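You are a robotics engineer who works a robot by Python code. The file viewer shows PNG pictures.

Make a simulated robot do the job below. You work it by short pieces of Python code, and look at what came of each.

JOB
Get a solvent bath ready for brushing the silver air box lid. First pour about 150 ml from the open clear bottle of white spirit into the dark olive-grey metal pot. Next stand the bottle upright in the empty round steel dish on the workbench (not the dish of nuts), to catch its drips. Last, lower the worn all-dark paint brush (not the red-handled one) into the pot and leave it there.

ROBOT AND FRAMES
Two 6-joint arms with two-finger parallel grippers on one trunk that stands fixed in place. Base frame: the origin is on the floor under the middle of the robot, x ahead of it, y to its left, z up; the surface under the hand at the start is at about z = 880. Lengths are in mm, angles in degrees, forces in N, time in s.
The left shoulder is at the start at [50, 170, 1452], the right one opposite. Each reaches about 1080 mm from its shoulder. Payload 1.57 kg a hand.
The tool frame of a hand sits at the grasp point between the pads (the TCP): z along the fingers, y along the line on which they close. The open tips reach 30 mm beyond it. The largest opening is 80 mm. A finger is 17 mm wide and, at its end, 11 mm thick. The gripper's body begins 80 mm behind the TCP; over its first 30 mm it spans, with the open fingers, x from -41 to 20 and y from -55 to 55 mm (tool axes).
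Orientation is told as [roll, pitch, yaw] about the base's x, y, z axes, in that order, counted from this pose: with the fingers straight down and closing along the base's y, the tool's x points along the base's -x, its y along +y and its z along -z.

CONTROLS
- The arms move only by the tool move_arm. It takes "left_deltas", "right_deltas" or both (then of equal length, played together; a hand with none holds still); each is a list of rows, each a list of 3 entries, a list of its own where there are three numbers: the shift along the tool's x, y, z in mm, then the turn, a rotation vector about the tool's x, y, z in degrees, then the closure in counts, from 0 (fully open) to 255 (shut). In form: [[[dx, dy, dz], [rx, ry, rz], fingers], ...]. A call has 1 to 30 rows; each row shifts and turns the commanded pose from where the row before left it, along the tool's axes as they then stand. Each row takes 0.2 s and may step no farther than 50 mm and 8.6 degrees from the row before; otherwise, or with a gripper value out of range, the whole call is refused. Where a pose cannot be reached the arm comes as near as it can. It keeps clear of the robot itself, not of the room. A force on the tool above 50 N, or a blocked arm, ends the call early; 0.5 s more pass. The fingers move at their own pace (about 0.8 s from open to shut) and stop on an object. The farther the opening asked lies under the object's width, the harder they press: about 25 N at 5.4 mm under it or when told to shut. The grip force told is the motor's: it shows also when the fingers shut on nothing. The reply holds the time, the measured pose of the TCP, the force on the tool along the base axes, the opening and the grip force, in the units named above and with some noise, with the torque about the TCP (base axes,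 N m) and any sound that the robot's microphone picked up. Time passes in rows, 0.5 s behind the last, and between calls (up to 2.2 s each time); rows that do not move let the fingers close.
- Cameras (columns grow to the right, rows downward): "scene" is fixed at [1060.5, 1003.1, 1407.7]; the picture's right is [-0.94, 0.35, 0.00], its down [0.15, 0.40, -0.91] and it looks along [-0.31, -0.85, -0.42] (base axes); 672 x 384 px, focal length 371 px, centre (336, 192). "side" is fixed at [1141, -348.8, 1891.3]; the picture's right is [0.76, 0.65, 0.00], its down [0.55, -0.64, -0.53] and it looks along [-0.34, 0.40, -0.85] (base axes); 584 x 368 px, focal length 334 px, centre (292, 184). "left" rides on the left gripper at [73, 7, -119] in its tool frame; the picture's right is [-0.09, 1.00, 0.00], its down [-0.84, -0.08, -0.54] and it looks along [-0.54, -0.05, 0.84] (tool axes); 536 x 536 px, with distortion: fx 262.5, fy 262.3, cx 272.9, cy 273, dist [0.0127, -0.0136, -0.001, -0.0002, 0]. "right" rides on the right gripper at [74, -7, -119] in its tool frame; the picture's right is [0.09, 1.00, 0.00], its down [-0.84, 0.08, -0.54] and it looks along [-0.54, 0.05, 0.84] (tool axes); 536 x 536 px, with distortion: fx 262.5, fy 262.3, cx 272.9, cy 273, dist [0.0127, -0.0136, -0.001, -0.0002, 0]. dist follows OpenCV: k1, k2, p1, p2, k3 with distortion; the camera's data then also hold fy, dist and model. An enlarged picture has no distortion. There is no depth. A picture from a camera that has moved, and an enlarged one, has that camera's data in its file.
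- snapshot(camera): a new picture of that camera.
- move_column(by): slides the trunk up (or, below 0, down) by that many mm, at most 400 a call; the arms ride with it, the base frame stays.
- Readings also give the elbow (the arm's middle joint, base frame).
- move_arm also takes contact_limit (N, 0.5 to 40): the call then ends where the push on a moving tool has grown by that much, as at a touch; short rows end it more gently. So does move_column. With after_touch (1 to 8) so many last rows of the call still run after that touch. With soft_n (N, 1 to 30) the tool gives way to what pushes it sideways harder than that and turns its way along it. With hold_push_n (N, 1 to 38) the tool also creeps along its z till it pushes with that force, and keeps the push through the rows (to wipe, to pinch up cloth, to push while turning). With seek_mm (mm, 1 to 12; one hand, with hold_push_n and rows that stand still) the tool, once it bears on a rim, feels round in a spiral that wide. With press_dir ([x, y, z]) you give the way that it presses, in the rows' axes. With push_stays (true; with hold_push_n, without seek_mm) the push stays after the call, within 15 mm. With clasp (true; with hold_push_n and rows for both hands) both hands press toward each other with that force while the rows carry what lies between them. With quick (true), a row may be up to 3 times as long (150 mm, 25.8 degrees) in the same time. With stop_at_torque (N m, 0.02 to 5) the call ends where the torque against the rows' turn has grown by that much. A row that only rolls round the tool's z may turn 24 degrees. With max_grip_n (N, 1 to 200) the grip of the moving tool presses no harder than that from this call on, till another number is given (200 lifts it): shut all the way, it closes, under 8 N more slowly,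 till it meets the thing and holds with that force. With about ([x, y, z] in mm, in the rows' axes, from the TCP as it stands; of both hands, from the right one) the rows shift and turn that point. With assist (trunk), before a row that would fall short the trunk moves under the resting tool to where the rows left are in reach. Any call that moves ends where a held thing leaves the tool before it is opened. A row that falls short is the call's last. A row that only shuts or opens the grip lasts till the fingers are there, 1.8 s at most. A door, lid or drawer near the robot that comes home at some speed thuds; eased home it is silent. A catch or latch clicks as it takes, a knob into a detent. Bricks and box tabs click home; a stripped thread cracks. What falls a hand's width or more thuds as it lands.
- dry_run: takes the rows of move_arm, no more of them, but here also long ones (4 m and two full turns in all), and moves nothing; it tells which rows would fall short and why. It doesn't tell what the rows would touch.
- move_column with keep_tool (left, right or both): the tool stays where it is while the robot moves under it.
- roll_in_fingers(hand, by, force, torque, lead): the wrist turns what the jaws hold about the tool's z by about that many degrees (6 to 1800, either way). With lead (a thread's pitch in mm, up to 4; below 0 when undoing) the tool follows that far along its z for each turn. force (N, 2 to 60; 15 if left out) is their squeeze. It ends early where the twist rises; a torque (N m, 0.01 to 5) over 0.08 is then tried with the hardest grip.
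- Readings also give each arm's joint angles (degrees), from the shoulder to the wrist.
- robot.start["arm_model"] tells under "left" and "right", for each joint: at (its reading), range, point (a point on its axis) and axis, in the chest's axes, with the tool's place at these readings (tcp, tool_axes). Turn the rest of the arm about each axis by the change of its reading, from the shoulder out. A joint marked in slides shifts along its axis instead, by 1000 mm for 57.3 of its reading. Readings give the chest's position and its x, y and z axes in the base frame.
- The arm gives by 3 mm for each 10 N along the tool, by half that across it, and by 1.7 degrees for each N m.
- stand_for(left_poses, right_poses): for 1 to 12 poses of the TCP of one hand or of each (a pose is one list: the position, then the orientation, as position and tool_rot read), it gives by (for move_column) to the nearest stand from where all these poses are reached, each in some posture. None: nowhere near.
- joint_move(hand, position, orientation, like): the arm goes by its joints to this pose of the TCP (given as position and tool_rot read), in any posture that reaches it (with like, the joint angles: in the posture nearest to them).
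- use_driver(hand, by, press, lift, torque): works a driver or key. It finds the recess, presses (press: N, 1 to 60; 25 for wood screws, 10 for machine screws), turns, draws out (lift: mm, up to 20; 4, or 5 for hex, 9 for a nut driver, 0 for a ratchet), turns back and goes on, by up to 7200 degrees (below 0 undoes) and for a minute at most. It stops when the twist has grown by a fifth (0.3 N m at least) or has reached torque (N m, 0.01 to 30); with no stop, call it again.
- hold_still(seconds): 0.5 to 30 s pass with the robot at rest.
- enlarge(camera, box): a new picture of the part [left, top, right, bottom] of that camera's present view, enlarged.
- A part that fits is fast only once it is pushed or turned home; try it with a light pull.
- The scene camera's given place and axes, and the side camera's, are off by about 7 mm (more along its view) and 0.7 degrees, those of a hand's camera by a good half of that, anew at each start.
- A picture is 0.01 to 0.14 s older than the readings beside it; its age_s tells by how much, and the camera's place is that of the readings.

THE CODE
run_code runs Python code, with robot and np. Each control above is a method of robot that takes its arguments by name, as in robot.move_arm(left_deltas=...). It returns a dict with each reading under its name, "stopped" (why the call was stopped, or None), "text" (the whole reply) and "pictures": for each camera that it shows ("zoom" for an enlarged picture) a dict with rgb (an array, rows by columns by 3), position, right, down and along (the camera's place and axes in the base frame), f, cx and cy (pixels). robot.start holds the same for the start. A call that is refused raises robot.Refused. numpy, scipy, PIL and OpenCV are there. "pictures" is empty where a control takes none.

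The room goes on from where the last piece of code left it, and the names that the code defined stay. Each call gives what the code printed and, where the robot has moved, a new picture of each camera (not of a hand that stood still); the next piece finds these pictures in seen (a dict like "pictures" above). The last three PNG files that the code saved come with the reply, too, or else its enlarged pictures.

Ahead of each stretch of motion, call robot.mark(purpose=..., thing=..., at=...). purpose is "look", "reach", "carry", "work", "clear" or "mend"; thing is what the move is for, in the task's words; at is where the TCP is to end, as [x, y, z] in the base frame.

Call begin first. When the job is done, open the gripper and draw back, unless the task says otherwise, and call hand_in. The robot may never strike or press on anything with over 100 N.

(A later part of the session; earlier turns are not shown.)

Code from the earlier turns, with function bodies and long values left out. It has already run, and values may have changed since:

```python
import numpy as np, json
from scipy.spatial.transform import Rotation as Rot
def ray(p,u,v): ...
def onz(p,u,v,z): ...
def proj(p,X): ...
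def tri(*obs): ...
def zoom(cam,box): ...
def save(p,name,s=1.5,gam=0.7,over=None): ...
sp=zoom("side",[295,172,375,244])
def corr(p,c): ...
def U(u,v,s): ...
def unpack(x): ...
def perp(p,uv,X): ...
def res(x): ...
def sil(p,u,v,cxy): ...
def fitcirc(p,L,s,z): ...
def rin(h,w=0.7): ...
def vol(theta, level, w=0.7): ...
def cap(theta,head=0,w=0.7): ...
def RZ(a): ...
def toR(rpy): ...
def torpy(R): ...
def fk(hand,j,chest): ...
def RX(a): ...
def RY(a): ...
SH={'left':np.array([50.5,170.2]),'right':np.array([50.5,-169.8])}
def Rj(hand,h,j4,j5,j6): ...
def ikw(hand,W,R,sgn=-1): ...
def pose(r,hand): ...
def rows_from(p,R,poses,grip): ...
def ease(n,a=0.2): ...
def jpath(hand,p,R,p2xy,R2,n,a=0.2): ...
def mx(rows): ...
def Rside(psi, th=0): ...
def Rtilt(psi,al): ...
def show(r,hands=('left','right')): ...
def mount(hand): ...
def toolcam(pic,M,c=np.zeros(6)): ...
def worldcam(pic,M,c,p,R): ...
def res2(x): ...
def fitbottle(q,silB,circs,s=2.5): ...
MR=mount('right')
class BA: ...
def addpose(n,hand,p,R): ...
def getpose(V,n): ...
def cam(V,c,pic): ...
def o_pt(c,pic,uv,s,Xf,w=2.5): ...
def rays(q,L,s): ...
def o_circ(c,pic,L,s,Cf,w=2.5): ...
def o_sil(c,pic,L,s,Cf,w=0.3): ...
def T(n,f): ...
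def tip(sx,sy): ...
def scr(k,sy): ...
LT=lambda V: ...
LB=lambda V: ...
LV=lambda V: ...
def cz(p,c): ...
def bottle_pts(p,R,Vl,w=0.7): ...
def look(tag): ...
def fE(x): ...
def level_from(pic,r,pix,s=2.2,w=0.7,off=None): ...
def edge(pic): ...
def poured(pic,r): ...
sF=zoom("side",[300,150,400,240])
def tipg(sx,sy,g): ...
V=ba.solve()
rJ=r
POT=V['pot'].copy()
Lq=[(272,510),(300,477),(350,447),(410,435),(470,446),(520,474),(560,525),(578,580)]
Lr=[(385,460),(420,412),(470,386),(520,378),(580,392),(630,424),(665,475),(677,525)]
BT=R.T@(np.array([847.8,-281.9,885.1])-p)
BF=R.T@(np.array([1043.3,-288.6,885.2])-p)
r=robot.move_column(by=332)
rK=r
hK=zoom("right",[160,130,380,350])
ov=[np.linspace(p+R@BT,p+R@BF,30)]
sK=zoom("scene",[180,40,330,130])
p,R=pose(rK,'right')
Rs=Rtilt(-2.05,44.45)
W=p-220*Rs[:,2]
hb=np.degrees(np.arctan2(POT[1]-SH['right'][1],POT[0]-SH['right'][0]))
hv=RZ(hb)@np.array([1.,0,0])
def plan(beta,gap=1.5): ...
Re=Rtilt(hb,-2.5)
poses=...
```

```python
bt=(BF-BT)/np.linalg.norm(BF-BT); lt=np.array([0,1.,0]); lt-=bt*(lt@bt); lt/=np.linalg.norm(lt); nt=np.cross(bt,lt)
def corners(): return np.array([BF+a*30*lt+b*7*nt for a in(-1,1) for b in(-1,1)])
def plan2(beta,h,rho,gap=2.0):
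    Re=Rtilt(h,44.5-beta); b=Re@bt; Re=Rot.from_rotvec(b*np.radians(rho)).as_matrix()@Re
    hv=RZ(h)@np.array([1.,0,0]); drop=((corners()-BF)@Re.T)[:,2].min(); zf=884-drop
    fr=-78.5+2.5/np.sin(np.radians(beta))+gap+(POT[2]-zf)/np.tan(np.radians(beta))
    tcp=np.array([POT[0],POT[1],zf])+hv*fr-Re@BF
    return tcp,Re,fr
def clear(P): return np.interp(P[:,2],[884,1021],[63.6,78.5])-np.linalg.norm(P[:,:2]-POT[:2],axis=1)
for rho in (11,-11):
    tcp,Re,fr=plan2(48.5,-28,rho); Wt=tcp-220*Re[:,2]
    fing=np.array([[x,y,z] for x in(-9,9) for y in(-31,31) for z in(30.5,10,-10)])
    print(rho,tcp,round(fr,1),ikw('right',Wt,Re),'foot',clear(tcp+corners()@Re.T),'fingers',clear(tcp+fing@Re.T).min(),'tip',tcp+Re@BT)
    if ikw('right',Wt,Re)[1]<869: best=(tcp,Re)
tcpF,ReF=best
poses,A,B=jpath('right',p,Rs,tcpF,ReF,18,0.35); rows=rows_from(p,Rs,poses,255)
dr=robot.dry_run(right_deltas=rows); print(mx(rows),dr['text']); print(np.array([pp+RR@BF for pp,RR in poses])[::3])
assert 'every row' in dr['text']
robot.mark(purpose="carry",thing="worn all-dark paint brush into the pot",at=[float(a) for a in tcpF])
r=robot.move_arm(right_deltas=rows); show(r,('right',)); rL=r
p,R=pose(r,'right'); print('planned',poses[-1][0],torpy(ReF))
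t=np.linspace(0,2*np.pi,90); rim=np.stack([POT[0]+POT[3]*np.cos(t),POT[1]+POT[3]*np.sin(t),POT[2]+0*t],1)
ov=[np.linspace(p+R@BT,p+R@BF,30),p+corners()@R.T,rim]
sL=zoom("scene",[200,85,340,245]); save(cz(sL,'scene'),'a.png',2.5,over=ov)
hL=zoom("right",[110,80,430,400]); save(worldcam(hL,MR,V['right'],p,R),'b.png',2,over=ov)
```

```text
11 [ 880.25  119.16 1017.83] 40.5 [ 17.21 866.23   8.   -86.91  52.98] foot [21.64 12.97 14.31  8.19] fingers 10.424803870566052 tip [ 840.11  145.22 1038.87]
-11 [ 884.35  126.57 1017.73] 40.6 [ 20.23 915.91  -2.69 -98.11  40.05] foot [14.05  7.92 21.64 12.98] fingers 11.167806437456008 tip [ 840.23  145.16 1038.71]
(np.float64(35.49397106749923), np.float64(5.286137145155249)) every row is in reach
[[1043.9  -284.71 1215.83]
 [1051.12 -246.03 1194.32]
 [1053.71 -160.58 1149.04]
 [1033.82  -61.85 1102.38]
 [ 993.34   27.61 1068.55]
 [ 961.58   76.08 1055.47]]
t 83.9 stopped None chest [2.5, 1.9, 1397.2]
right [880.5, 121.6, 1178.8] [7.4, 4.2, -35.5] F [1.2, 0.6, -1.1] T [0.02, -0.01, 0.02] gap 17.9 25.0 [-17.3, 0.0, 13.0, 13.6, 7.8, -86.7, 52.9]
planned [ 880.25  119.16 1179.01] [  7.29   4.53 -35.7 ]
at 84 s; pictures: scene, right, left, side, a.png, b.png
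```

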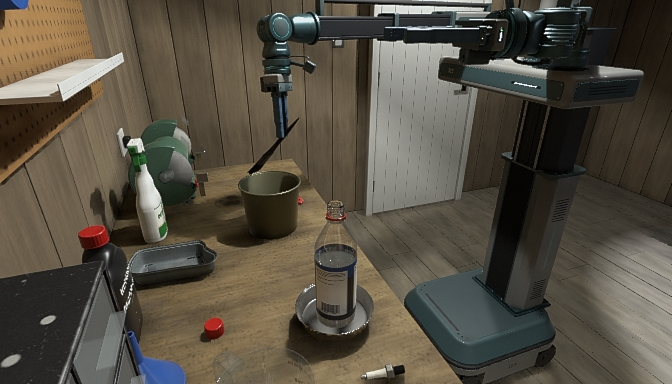

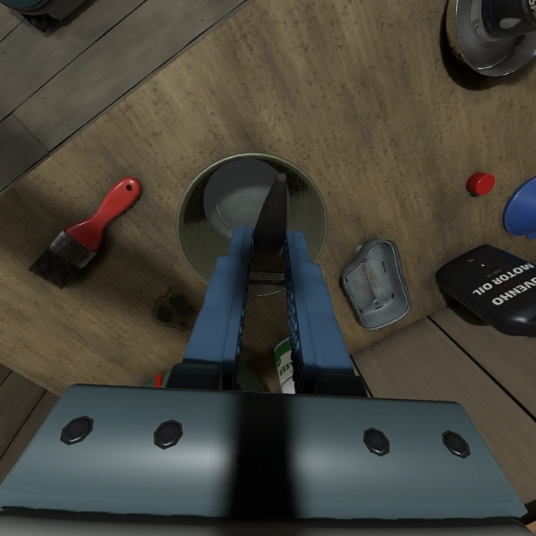

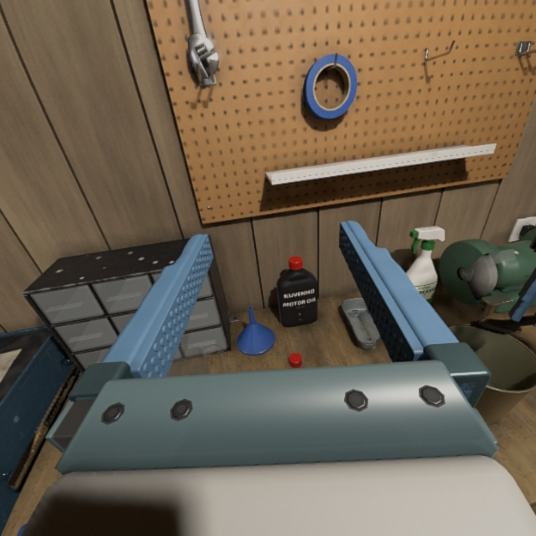

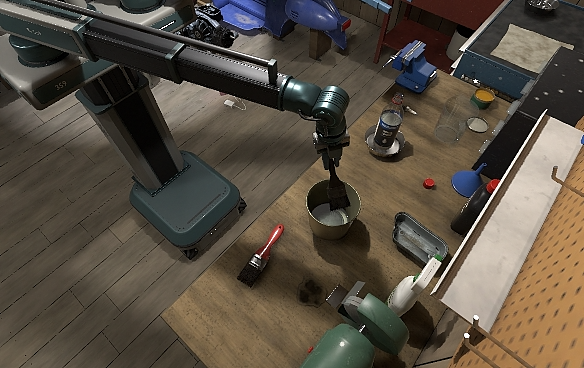

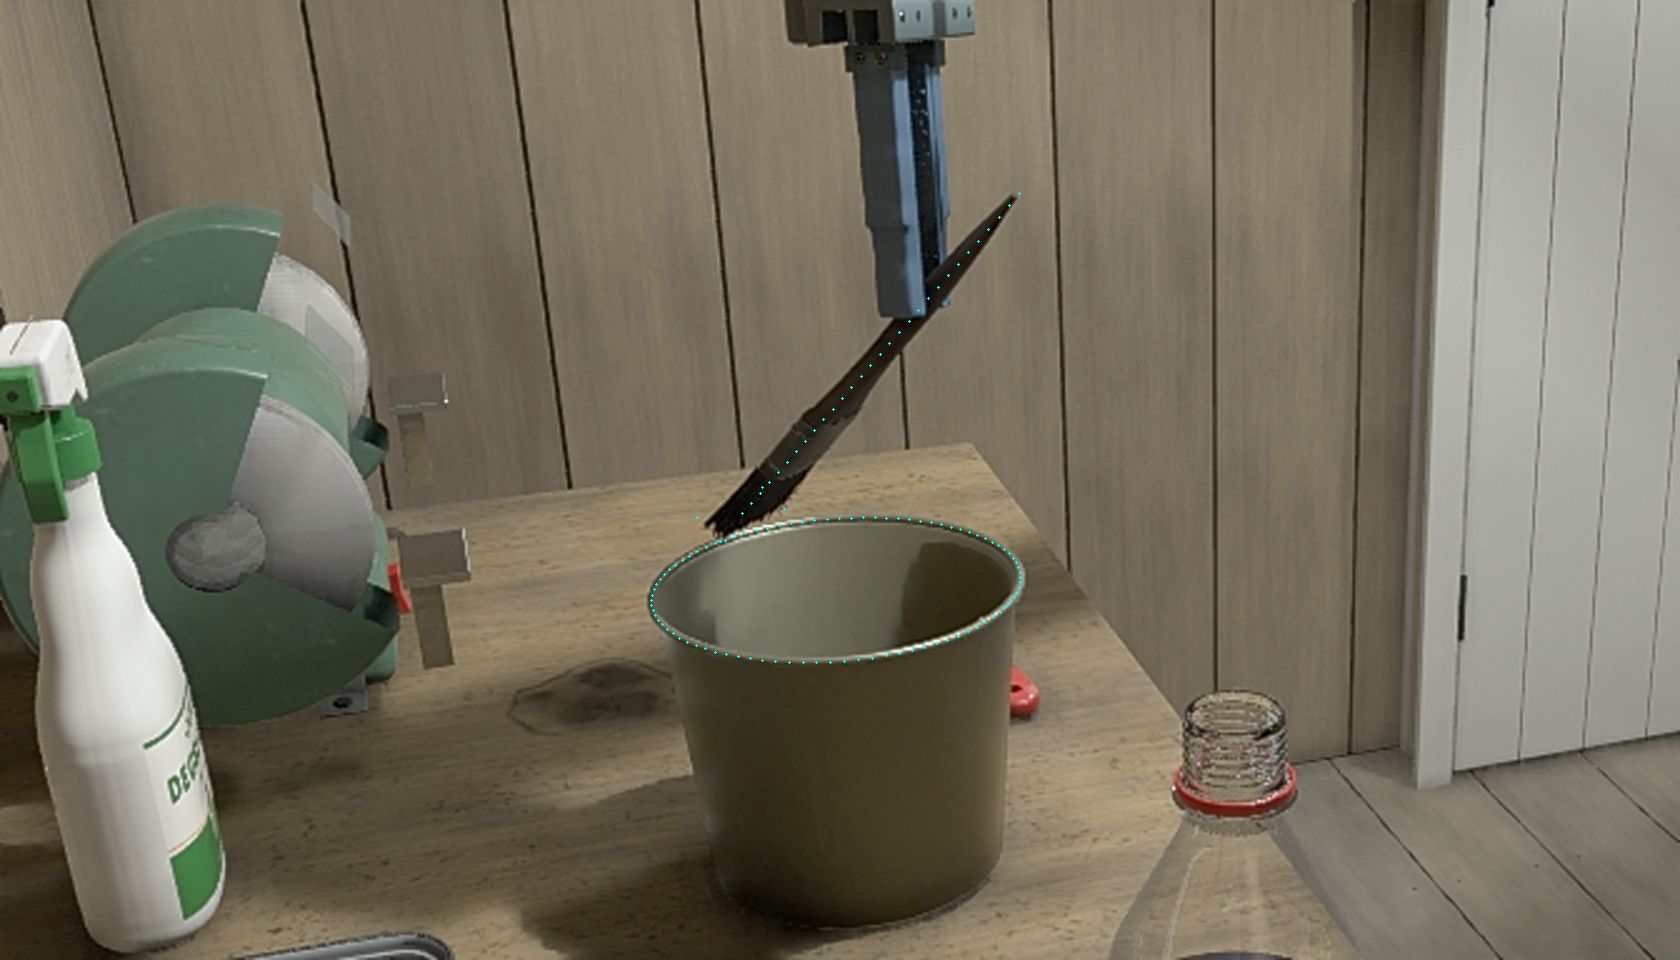

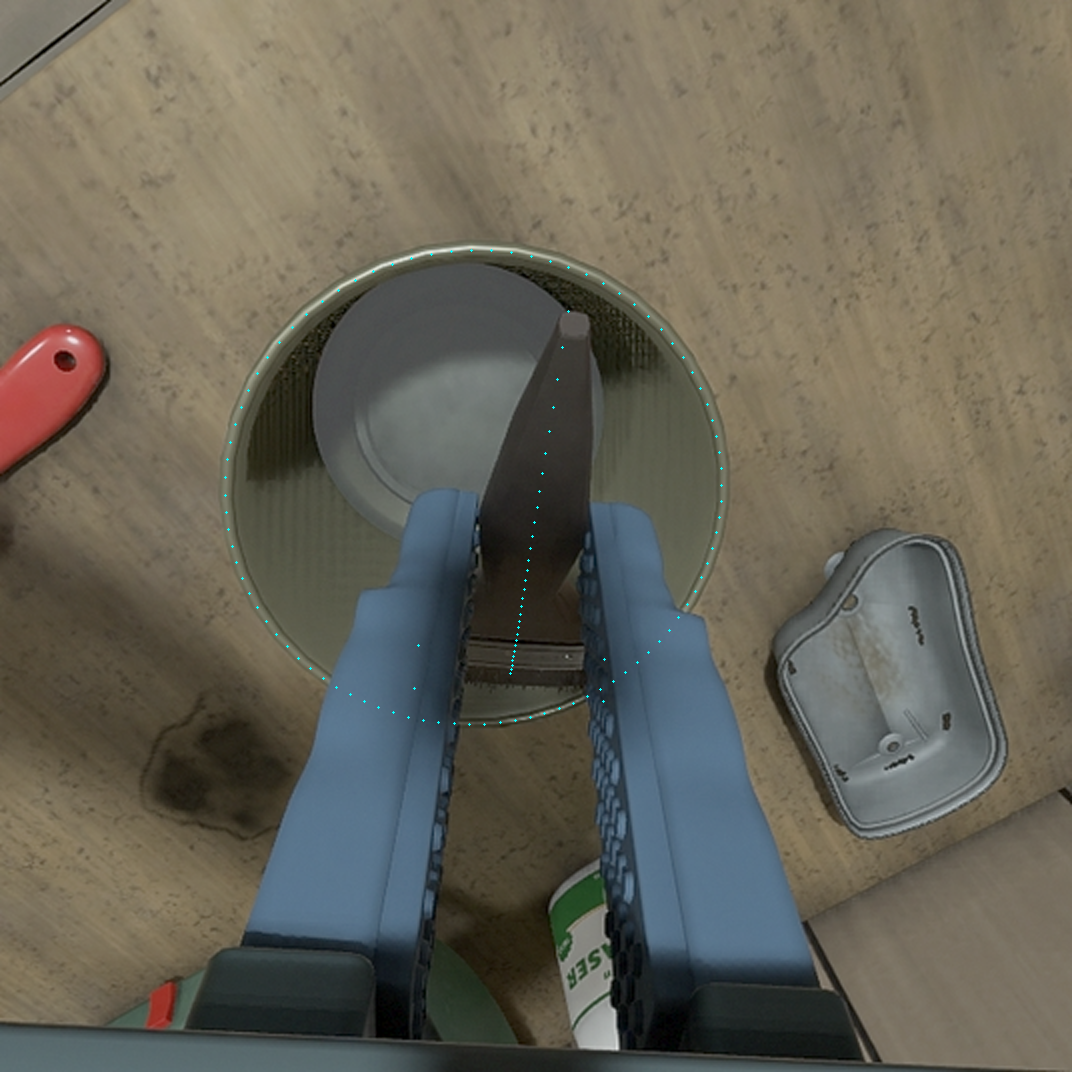

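```python
p,R=pose(rL,'right'); dz=884.5-(p+corners()@R.T)[:,2].min(); pf=p+[0,0,dz]
line=np.linspace(pf+R@BT,pf+R@BF,200); k=np.argmin(abs(line[:,2]-POT[2]))
print('dz',dz,'foot',clear(pf+corners()@R.T),'fingers',clear(pf+fing@R.T).min(),'handle radius at rim',np.linalg.norm(line[k,:2]-POT[:2]))
robot.mark(purpose="carry",thing="worn all-dark paint brush into the pot",at=[float(a) for a in pf])
r=robot.move_column(by=float(dz+16)); show(r,('right',))
p,R=pose(r,'right')
r=robot.move_column(by=float(pf[2]-p[2]),contact_limit=2); show(r,('right',)); rM=r
p,R=pose(r,'right'); print('lowest corner',(p+corners()@R.T)[:,2].min())
ov=[np.linspace(p+R@BT,p+R@BF,30),p+corners()@R.T,rim]
sM=zoom("scene",[225,140,325,245]); save(cz(sM,'scene'),'a.png',2,over=ov)
hM=zoom("right",[110,80,430,400]); save(worldcam(hM,MR,V['right'],p,R),'b.png',2,over=ov)
tM=zoom("side",[295,160,375,244]); save(cz(tM,'side'),'c.png',2,over=ov)
```

```text
dz -160.87596515354448 foot [23.48 14.67 12.9   7.17] fingers 10.866226220720101 handle radius at rim 74.52179278851284
t 86.1 stopped None chest [2.0, 1.7, 1251.8]
right [879.0, 120.8, 1032.7] [7.2, 4.6, -35.5] F [-0.4, -0.1, -0.9] T [0.02, 0.04, 0.0] gap 17.9 24.6 [-17.3, 0.0, 13.1, 13.6, 8.1, -87.0, 52.8]
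t 87.7 stopped None chest [1.7, 1.4, 1239.6]
right [879.2, 120.3, 1020.0] [7.2, 4.7, -35.4] F [-0.5, 0.0, -1.2] T [-0.03, 0.02, -0.01] gap 17.9 25.2 [-17.3, 0.0, 13.1, 13.6, 8.1, -87.0, 52.8]
lowest corner 885.9650346737251
at 88 s; pictures: scene, right, left, side, a.png, b.png, c.png
```

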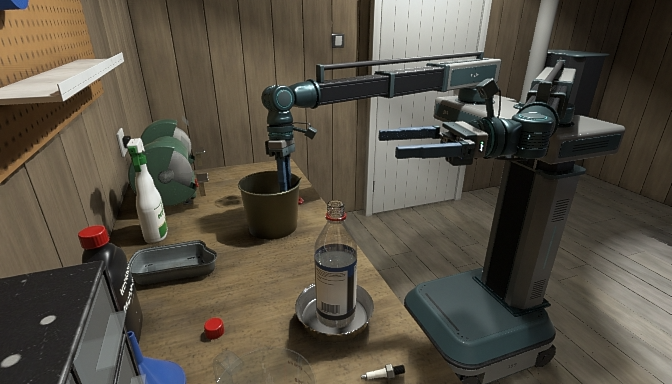

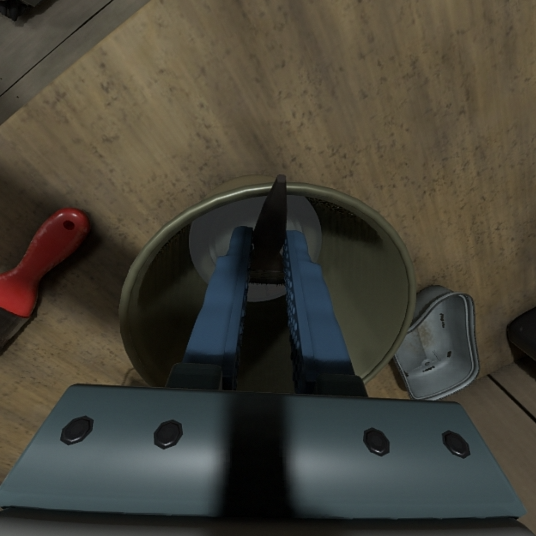

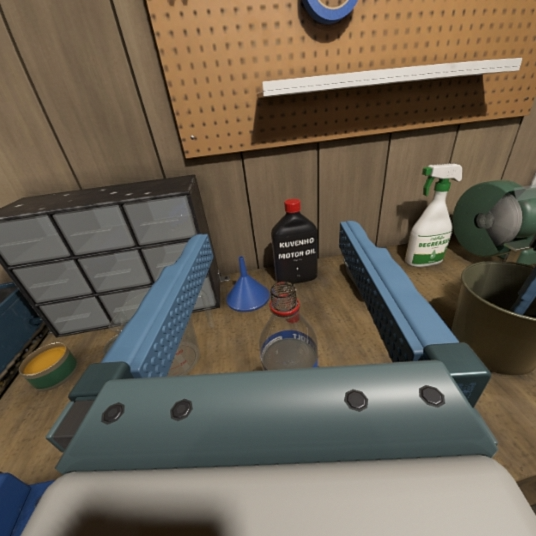

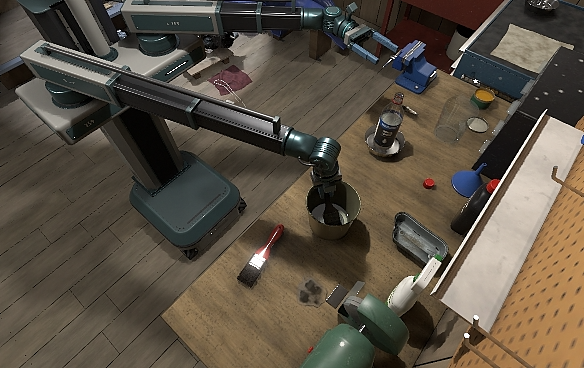

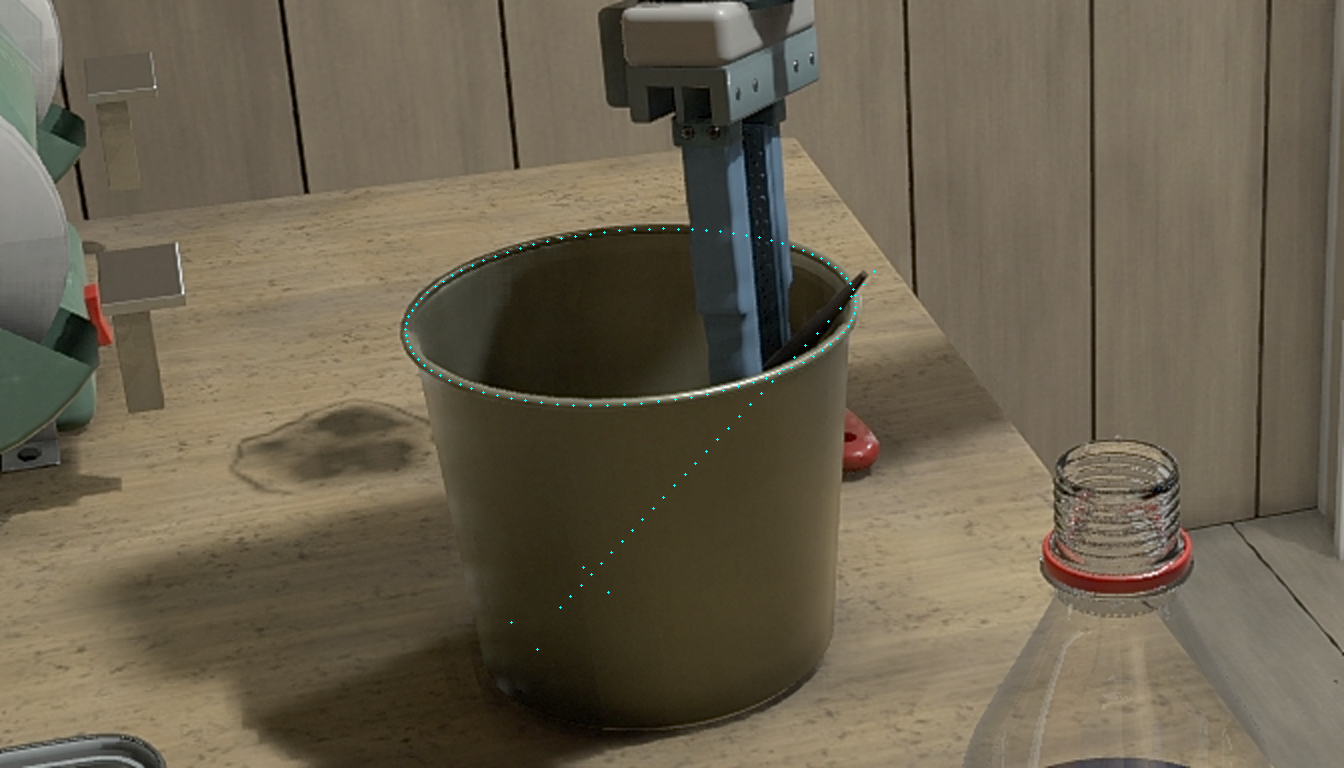

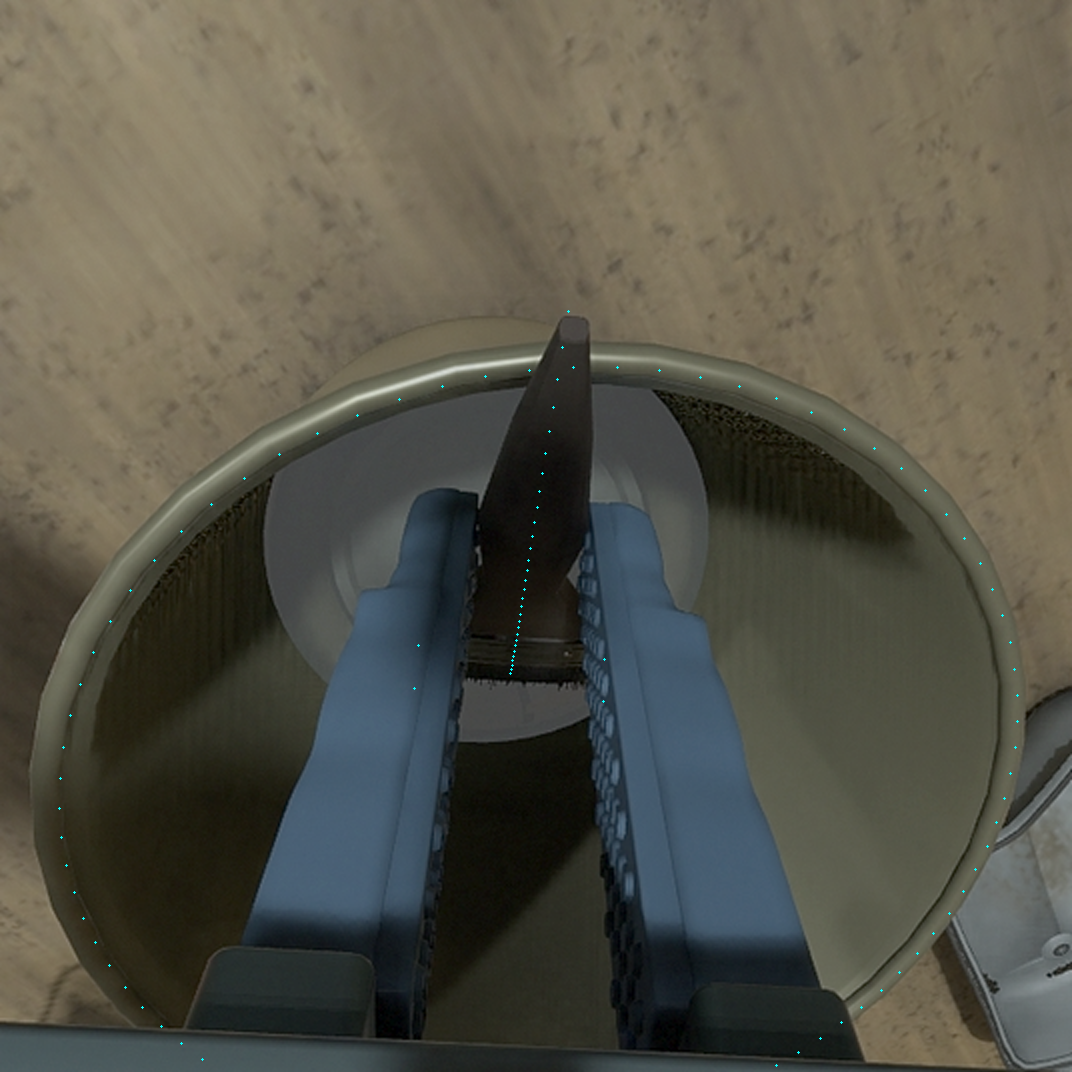

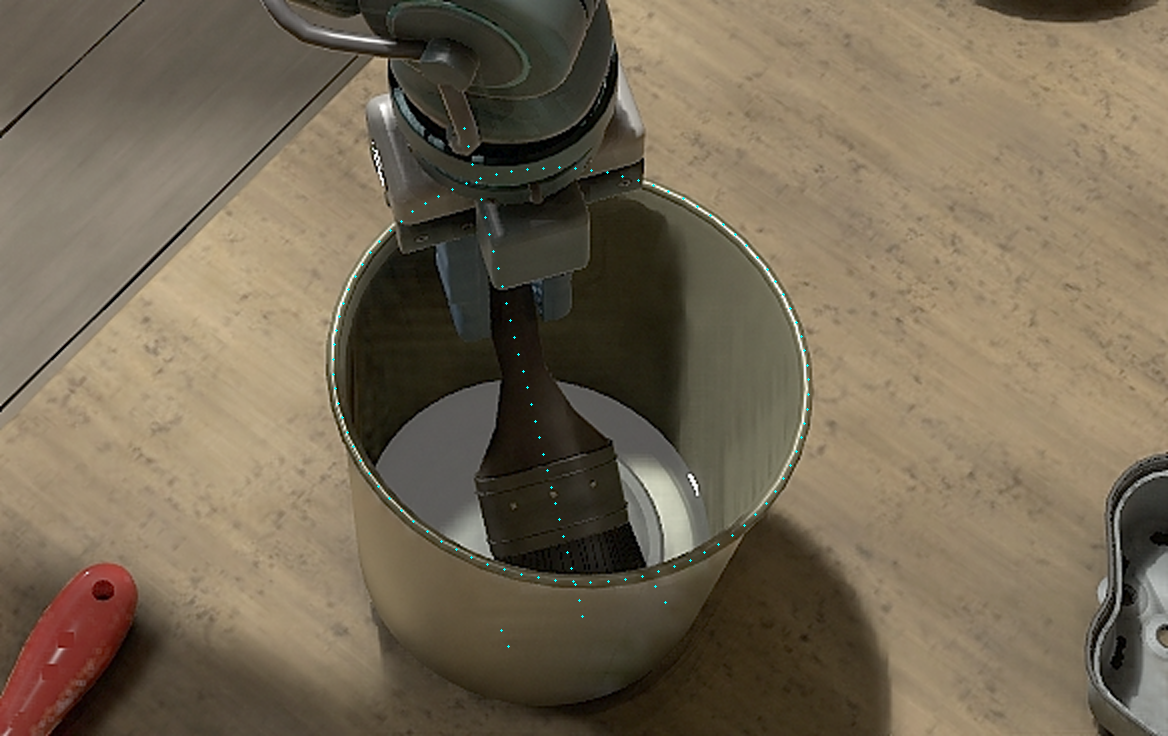

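```python
robot.mark(purpose="clear",thing="worn all-dark paint brush",at=[879,120,1160])
r=robot.move_arm(right_deltas=[[[0,0,0],[0,0,0],130],[[0,0,0],[0,0,0],130]]); show(r,('right',)); print([l for l in r['text'].split('\n') if 'sound' in l.lower() or 'hear' in l.lower()])
hN=zoom("right",[110,80,430,400]); save(hN,'a.png',1.6)
assert r['right_finger_gap']>33
r=robot.move_column(by=140); show(r,('right',)); rN=r
sN=zoom("scene",[225,140,325,245]); save(cz(sN,'scene'),'b.png',2,over=[rim])
tN=zoom("side",[295,160,375,244]); save(cz(tN,'side'),'c.png',2,over=[rim])
```

```text
t 88.7 stopped None chest [1.5, 0.8, 1237.7]
right [879.5, 121.2, 1017.7] [7.2, 4.7, -35.4] F [-0.3, 0.3, 0.6] T [-0.04, 0.03, -0.02] gap 39.0 0.0 [-17.3, 0.0, 13.1, 13.6, 8.1, -87.1, 52.9]
[]
t 90.9 stopped None chest [2.8, 1.2, 1377.3]
right [880.3, 121.6, 1158.5] [7.2, 4.7, -35.4] F [1.6, -1.3, 0.4] T [-0.01, 0.0, 0.01] gap 39.0 0.0 [-17.3, 0.0, 13.1, 13.6, 8.0, -87.1, 52.9]
at 91 s; pictures: scene, right, left, side, a.png, b.png, c.png
```

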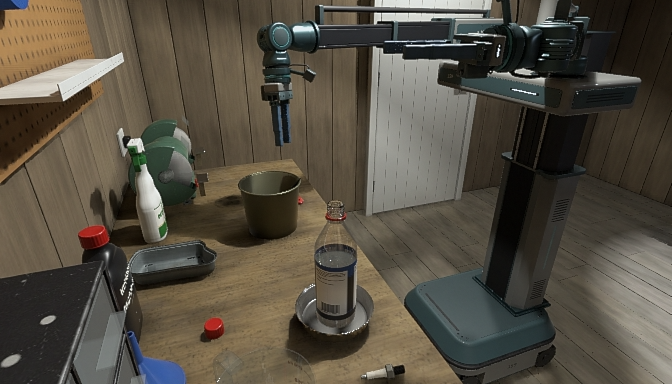

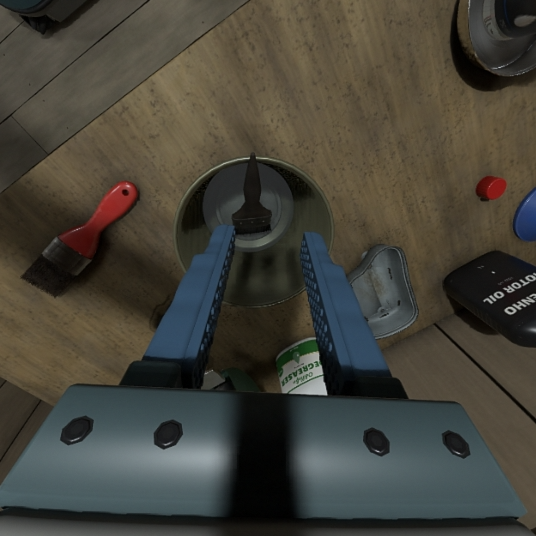

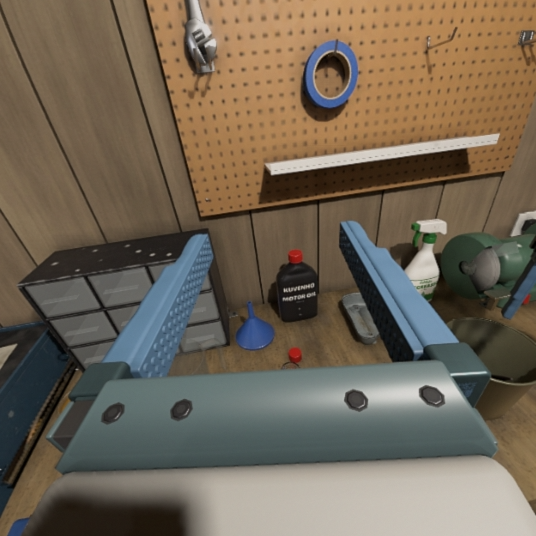

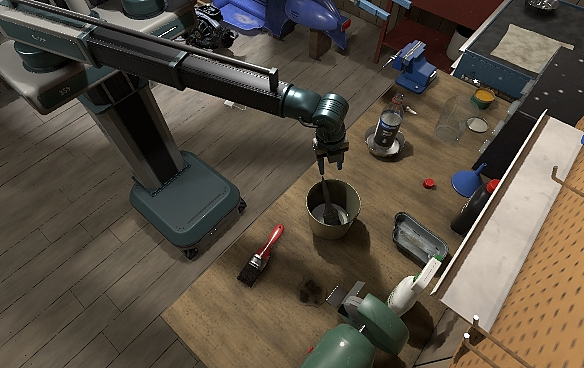

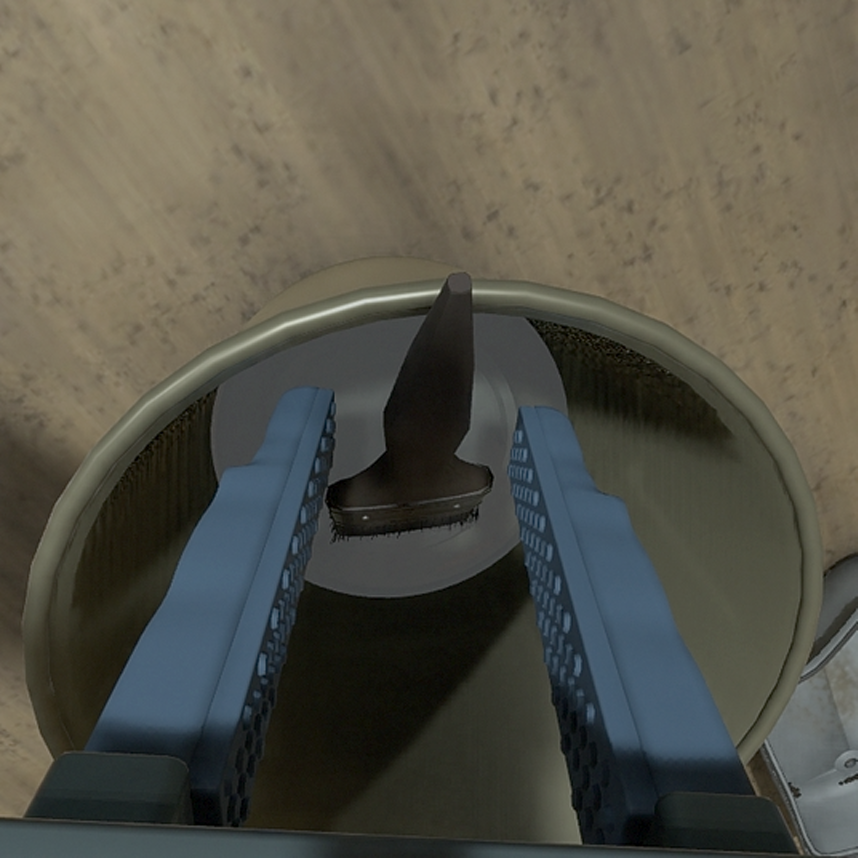

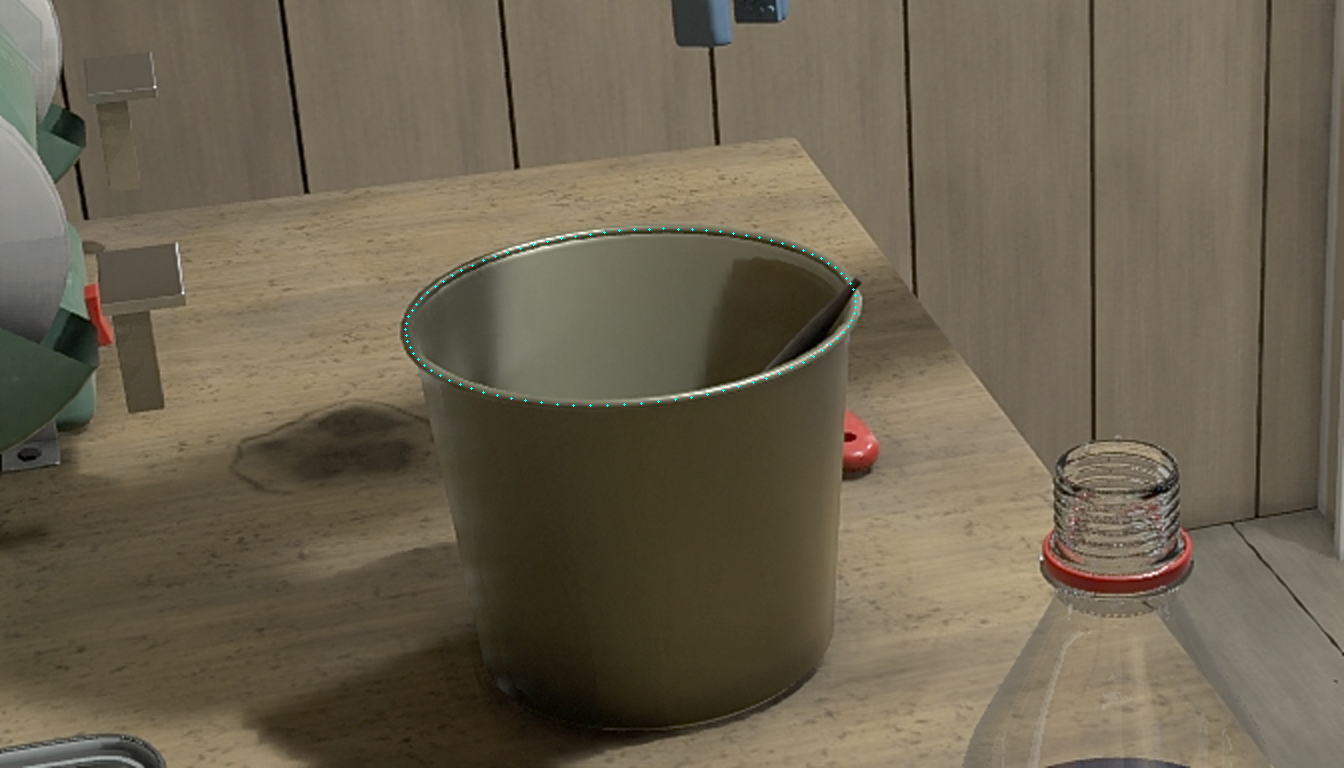

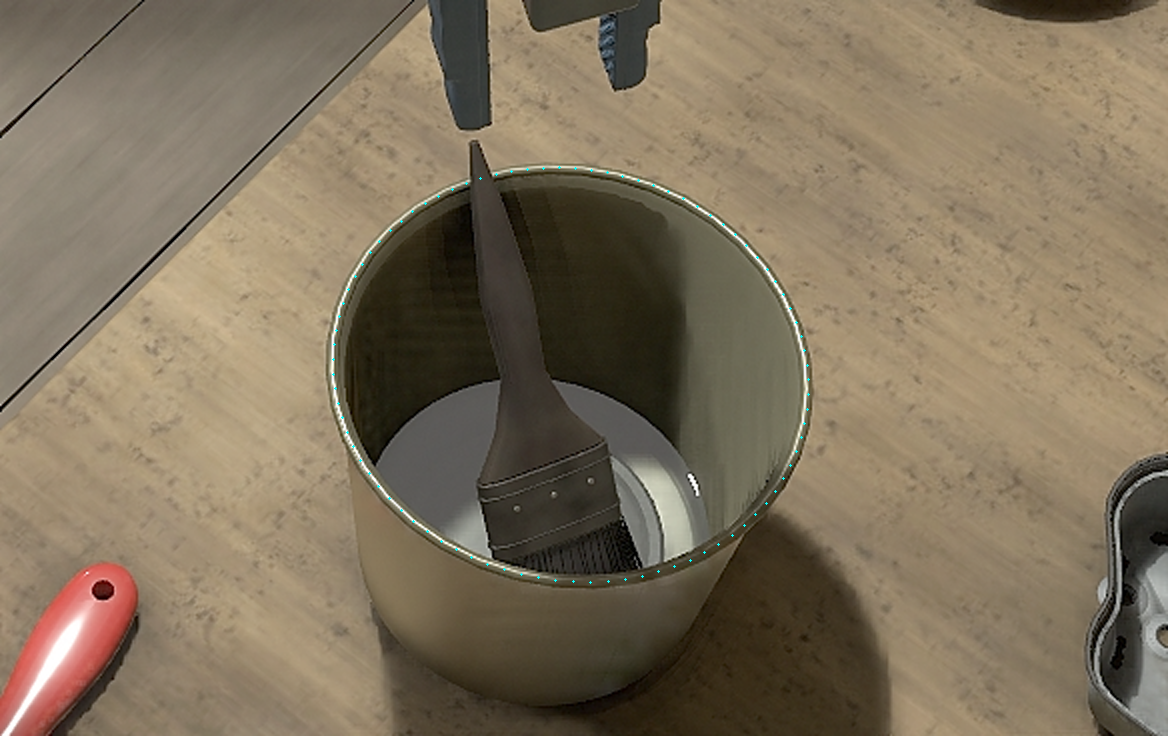

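```python
p,R=pose(rN,'right'); back=-130*hv; n=7
poses=[(p+back*a,R) for a in ease(n,0.4)]
rows=rows_from(p,R,poses,0); dr=robot.dry_run(right_deltas=rows); print(dr['text']); assert 'every row' in dr['text']
robot.mark(purpose="clear",thing="worn all-dark paint brush",at=[float(a) for a in poses[-1][0]])
r=robot.move_arm(right_deltas=rows); show(r)
f1=zoom("side",[280,80,460,255]); save(f1,'a.png',2.5)
f2=zoom("scene",[200,155,400,350]); save(f2,'b.png',2.2)
f3=zoom("right",[170,170,400,400]); save(f3,'c.png',1.8)
```

```text
every row is in reach
t 93.1 stopped None chest [2.4, 1.1, 1377.3]
left [764.8, 520.7, 1375.8] [119.2, 89.8, -70.7] F [0.0, 0.3, 0.0] T [0.02, -0.01, 0.0] gap 79.9 0.1 [38.0, 0.0, 6.5, 6.6, 90.2, -47.9, 89.9]
right [755.6, 83.1, 1158.5] [7.2, 4.4, -35.5] F [-0.3, 1.0, -0.6] T [0.01, 0.02, -0.02] gap 79.8 0.1 [-17.4, 0.0, 9.3, 9.8, 7.7, -86.8, 53.0]
at 93 s; pictures: scene, right, left, side, a.png, b.png, c.png
```

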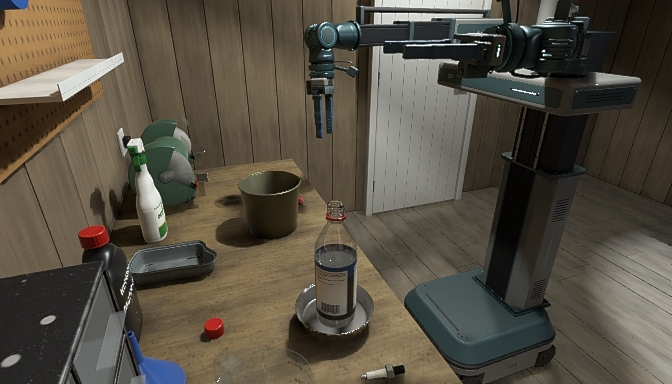

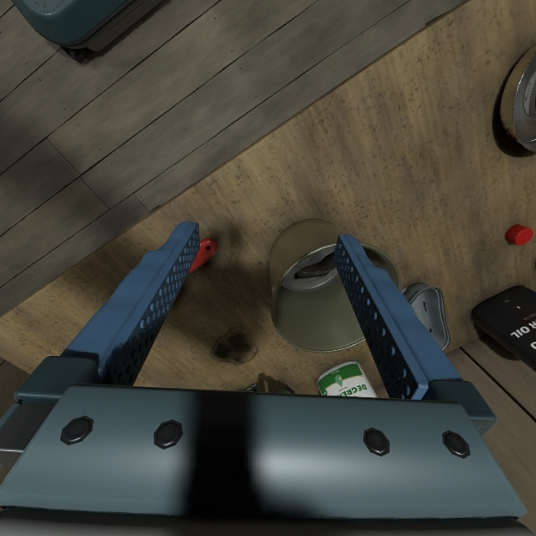

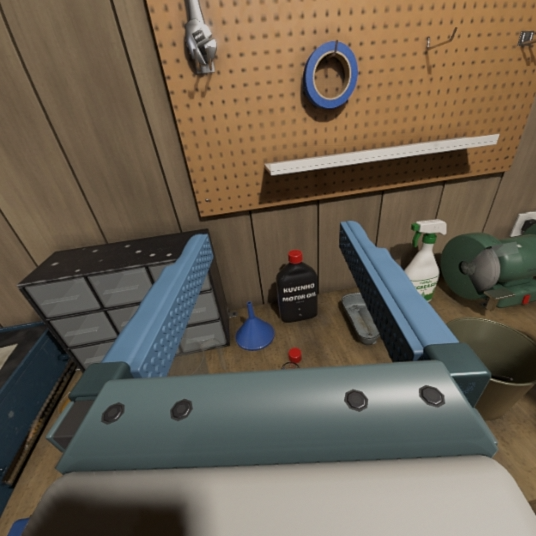

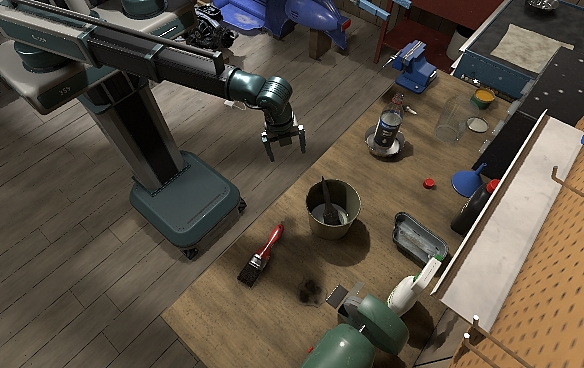

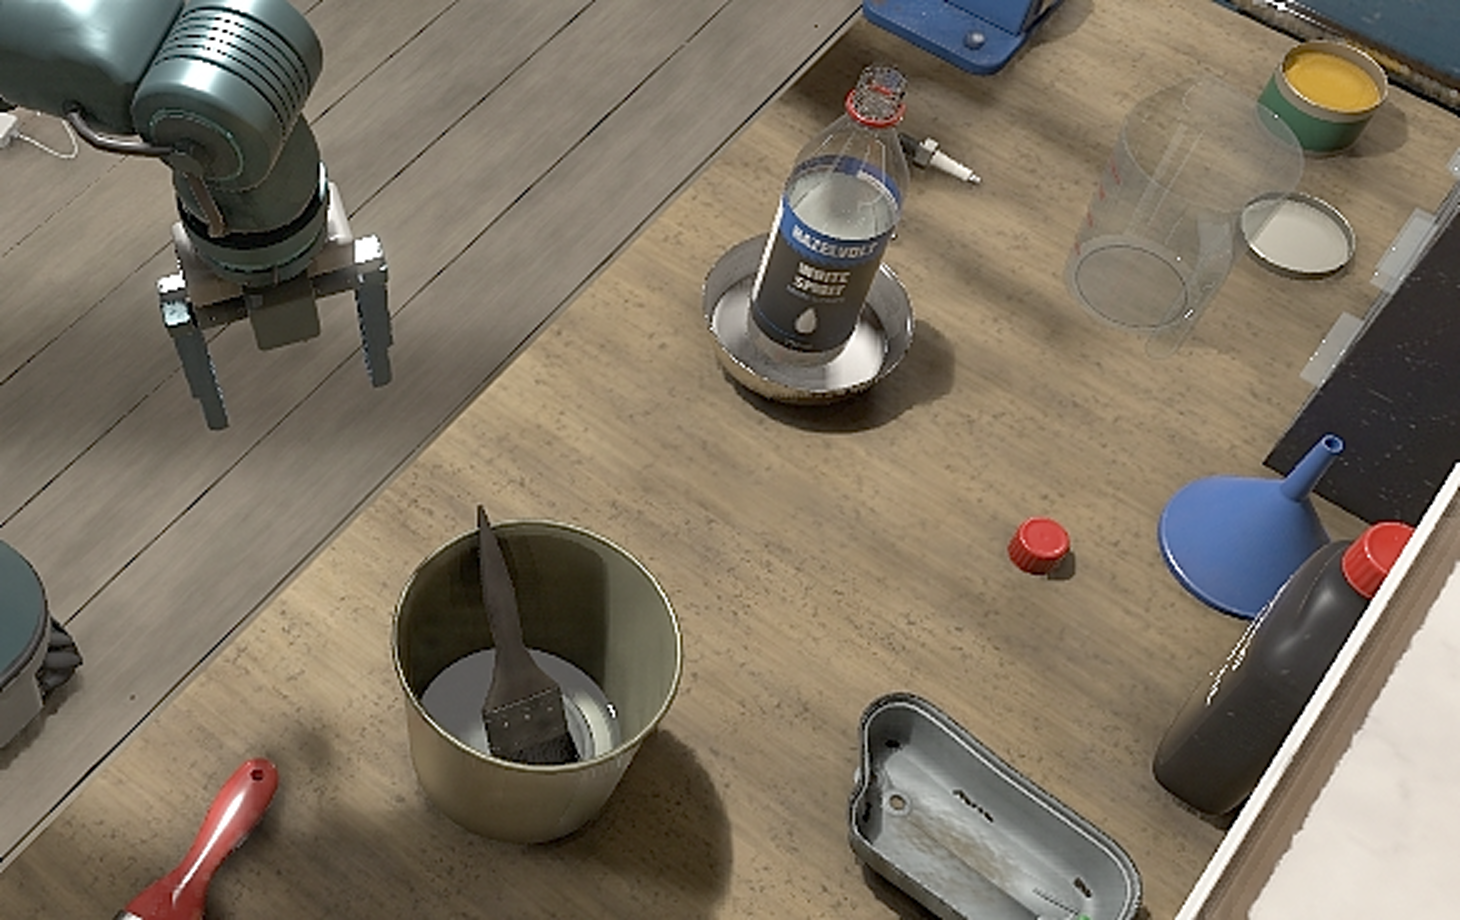

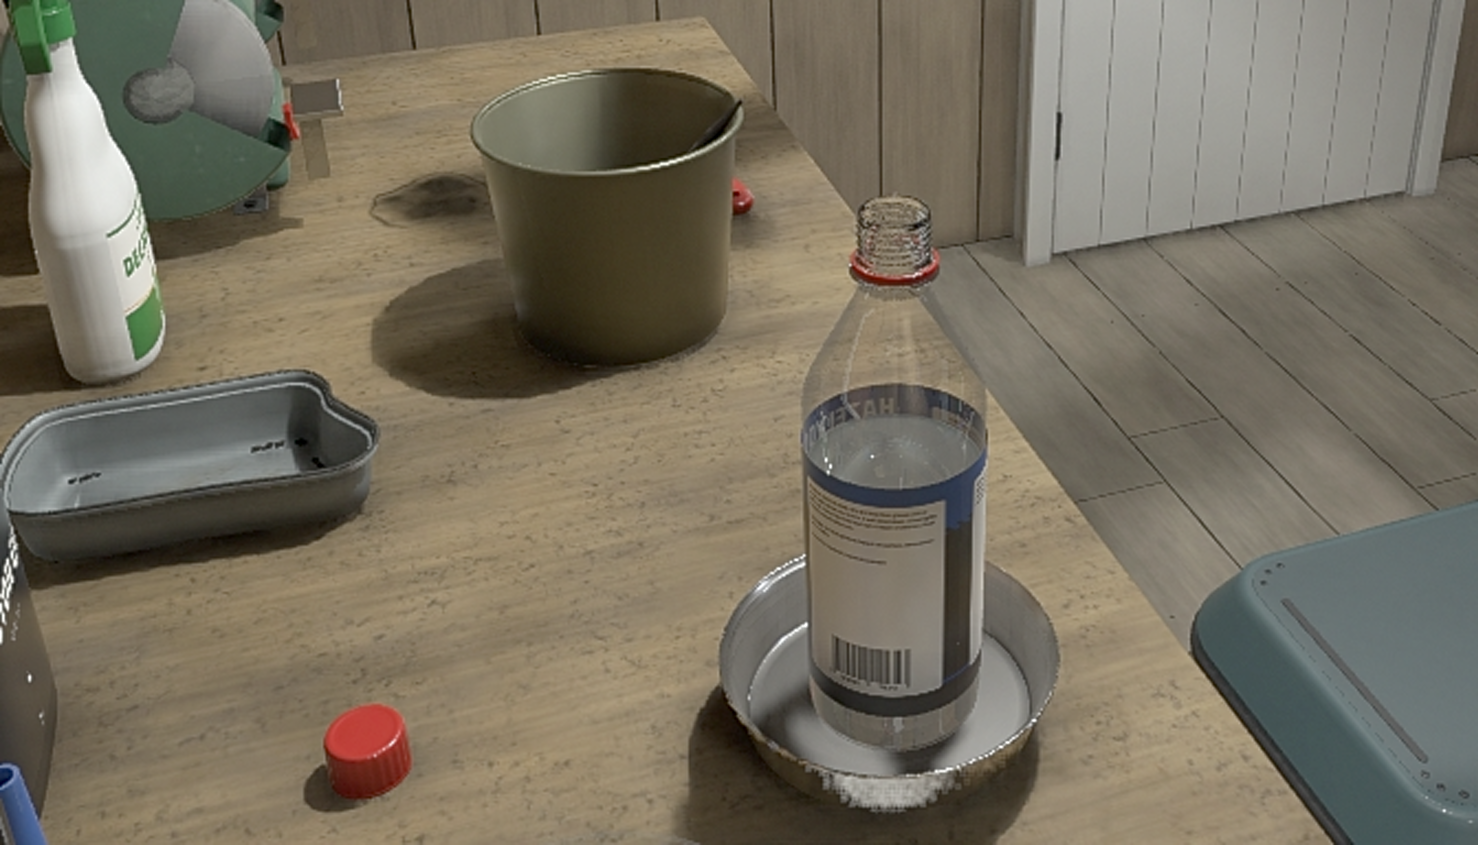

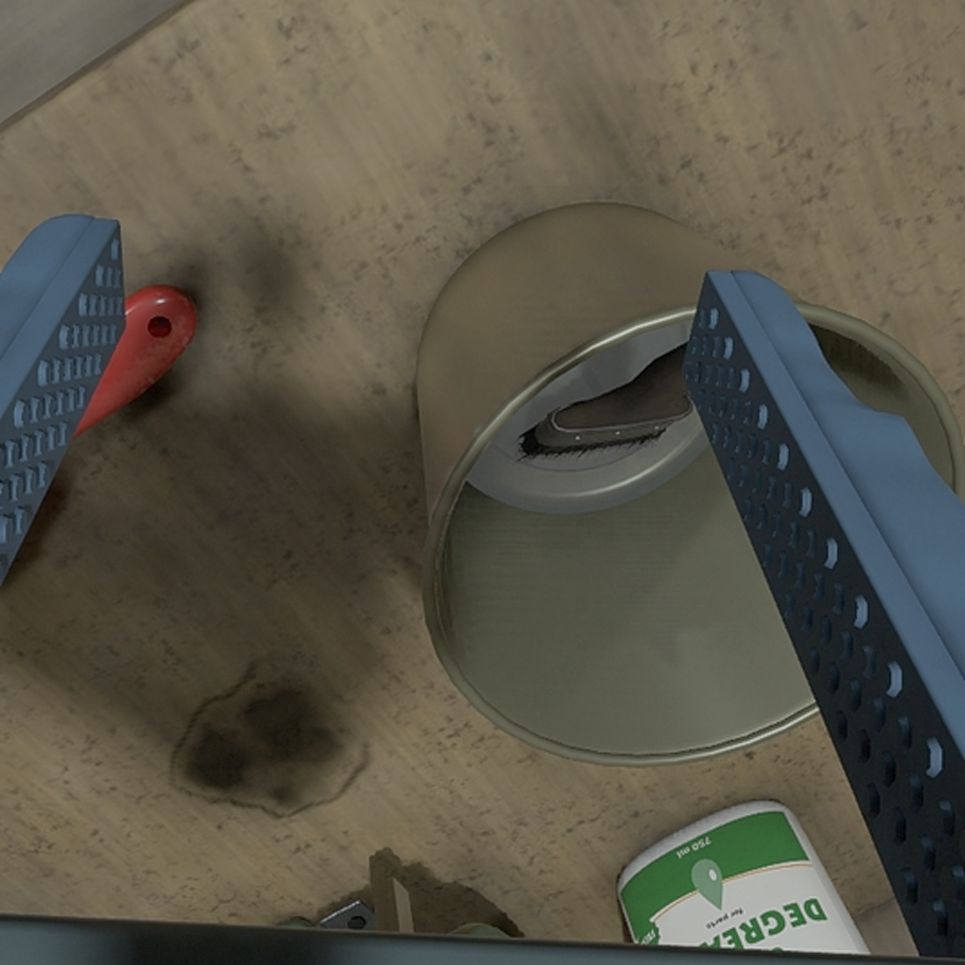

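Request:
hand_in()

```text
Handed in.
```

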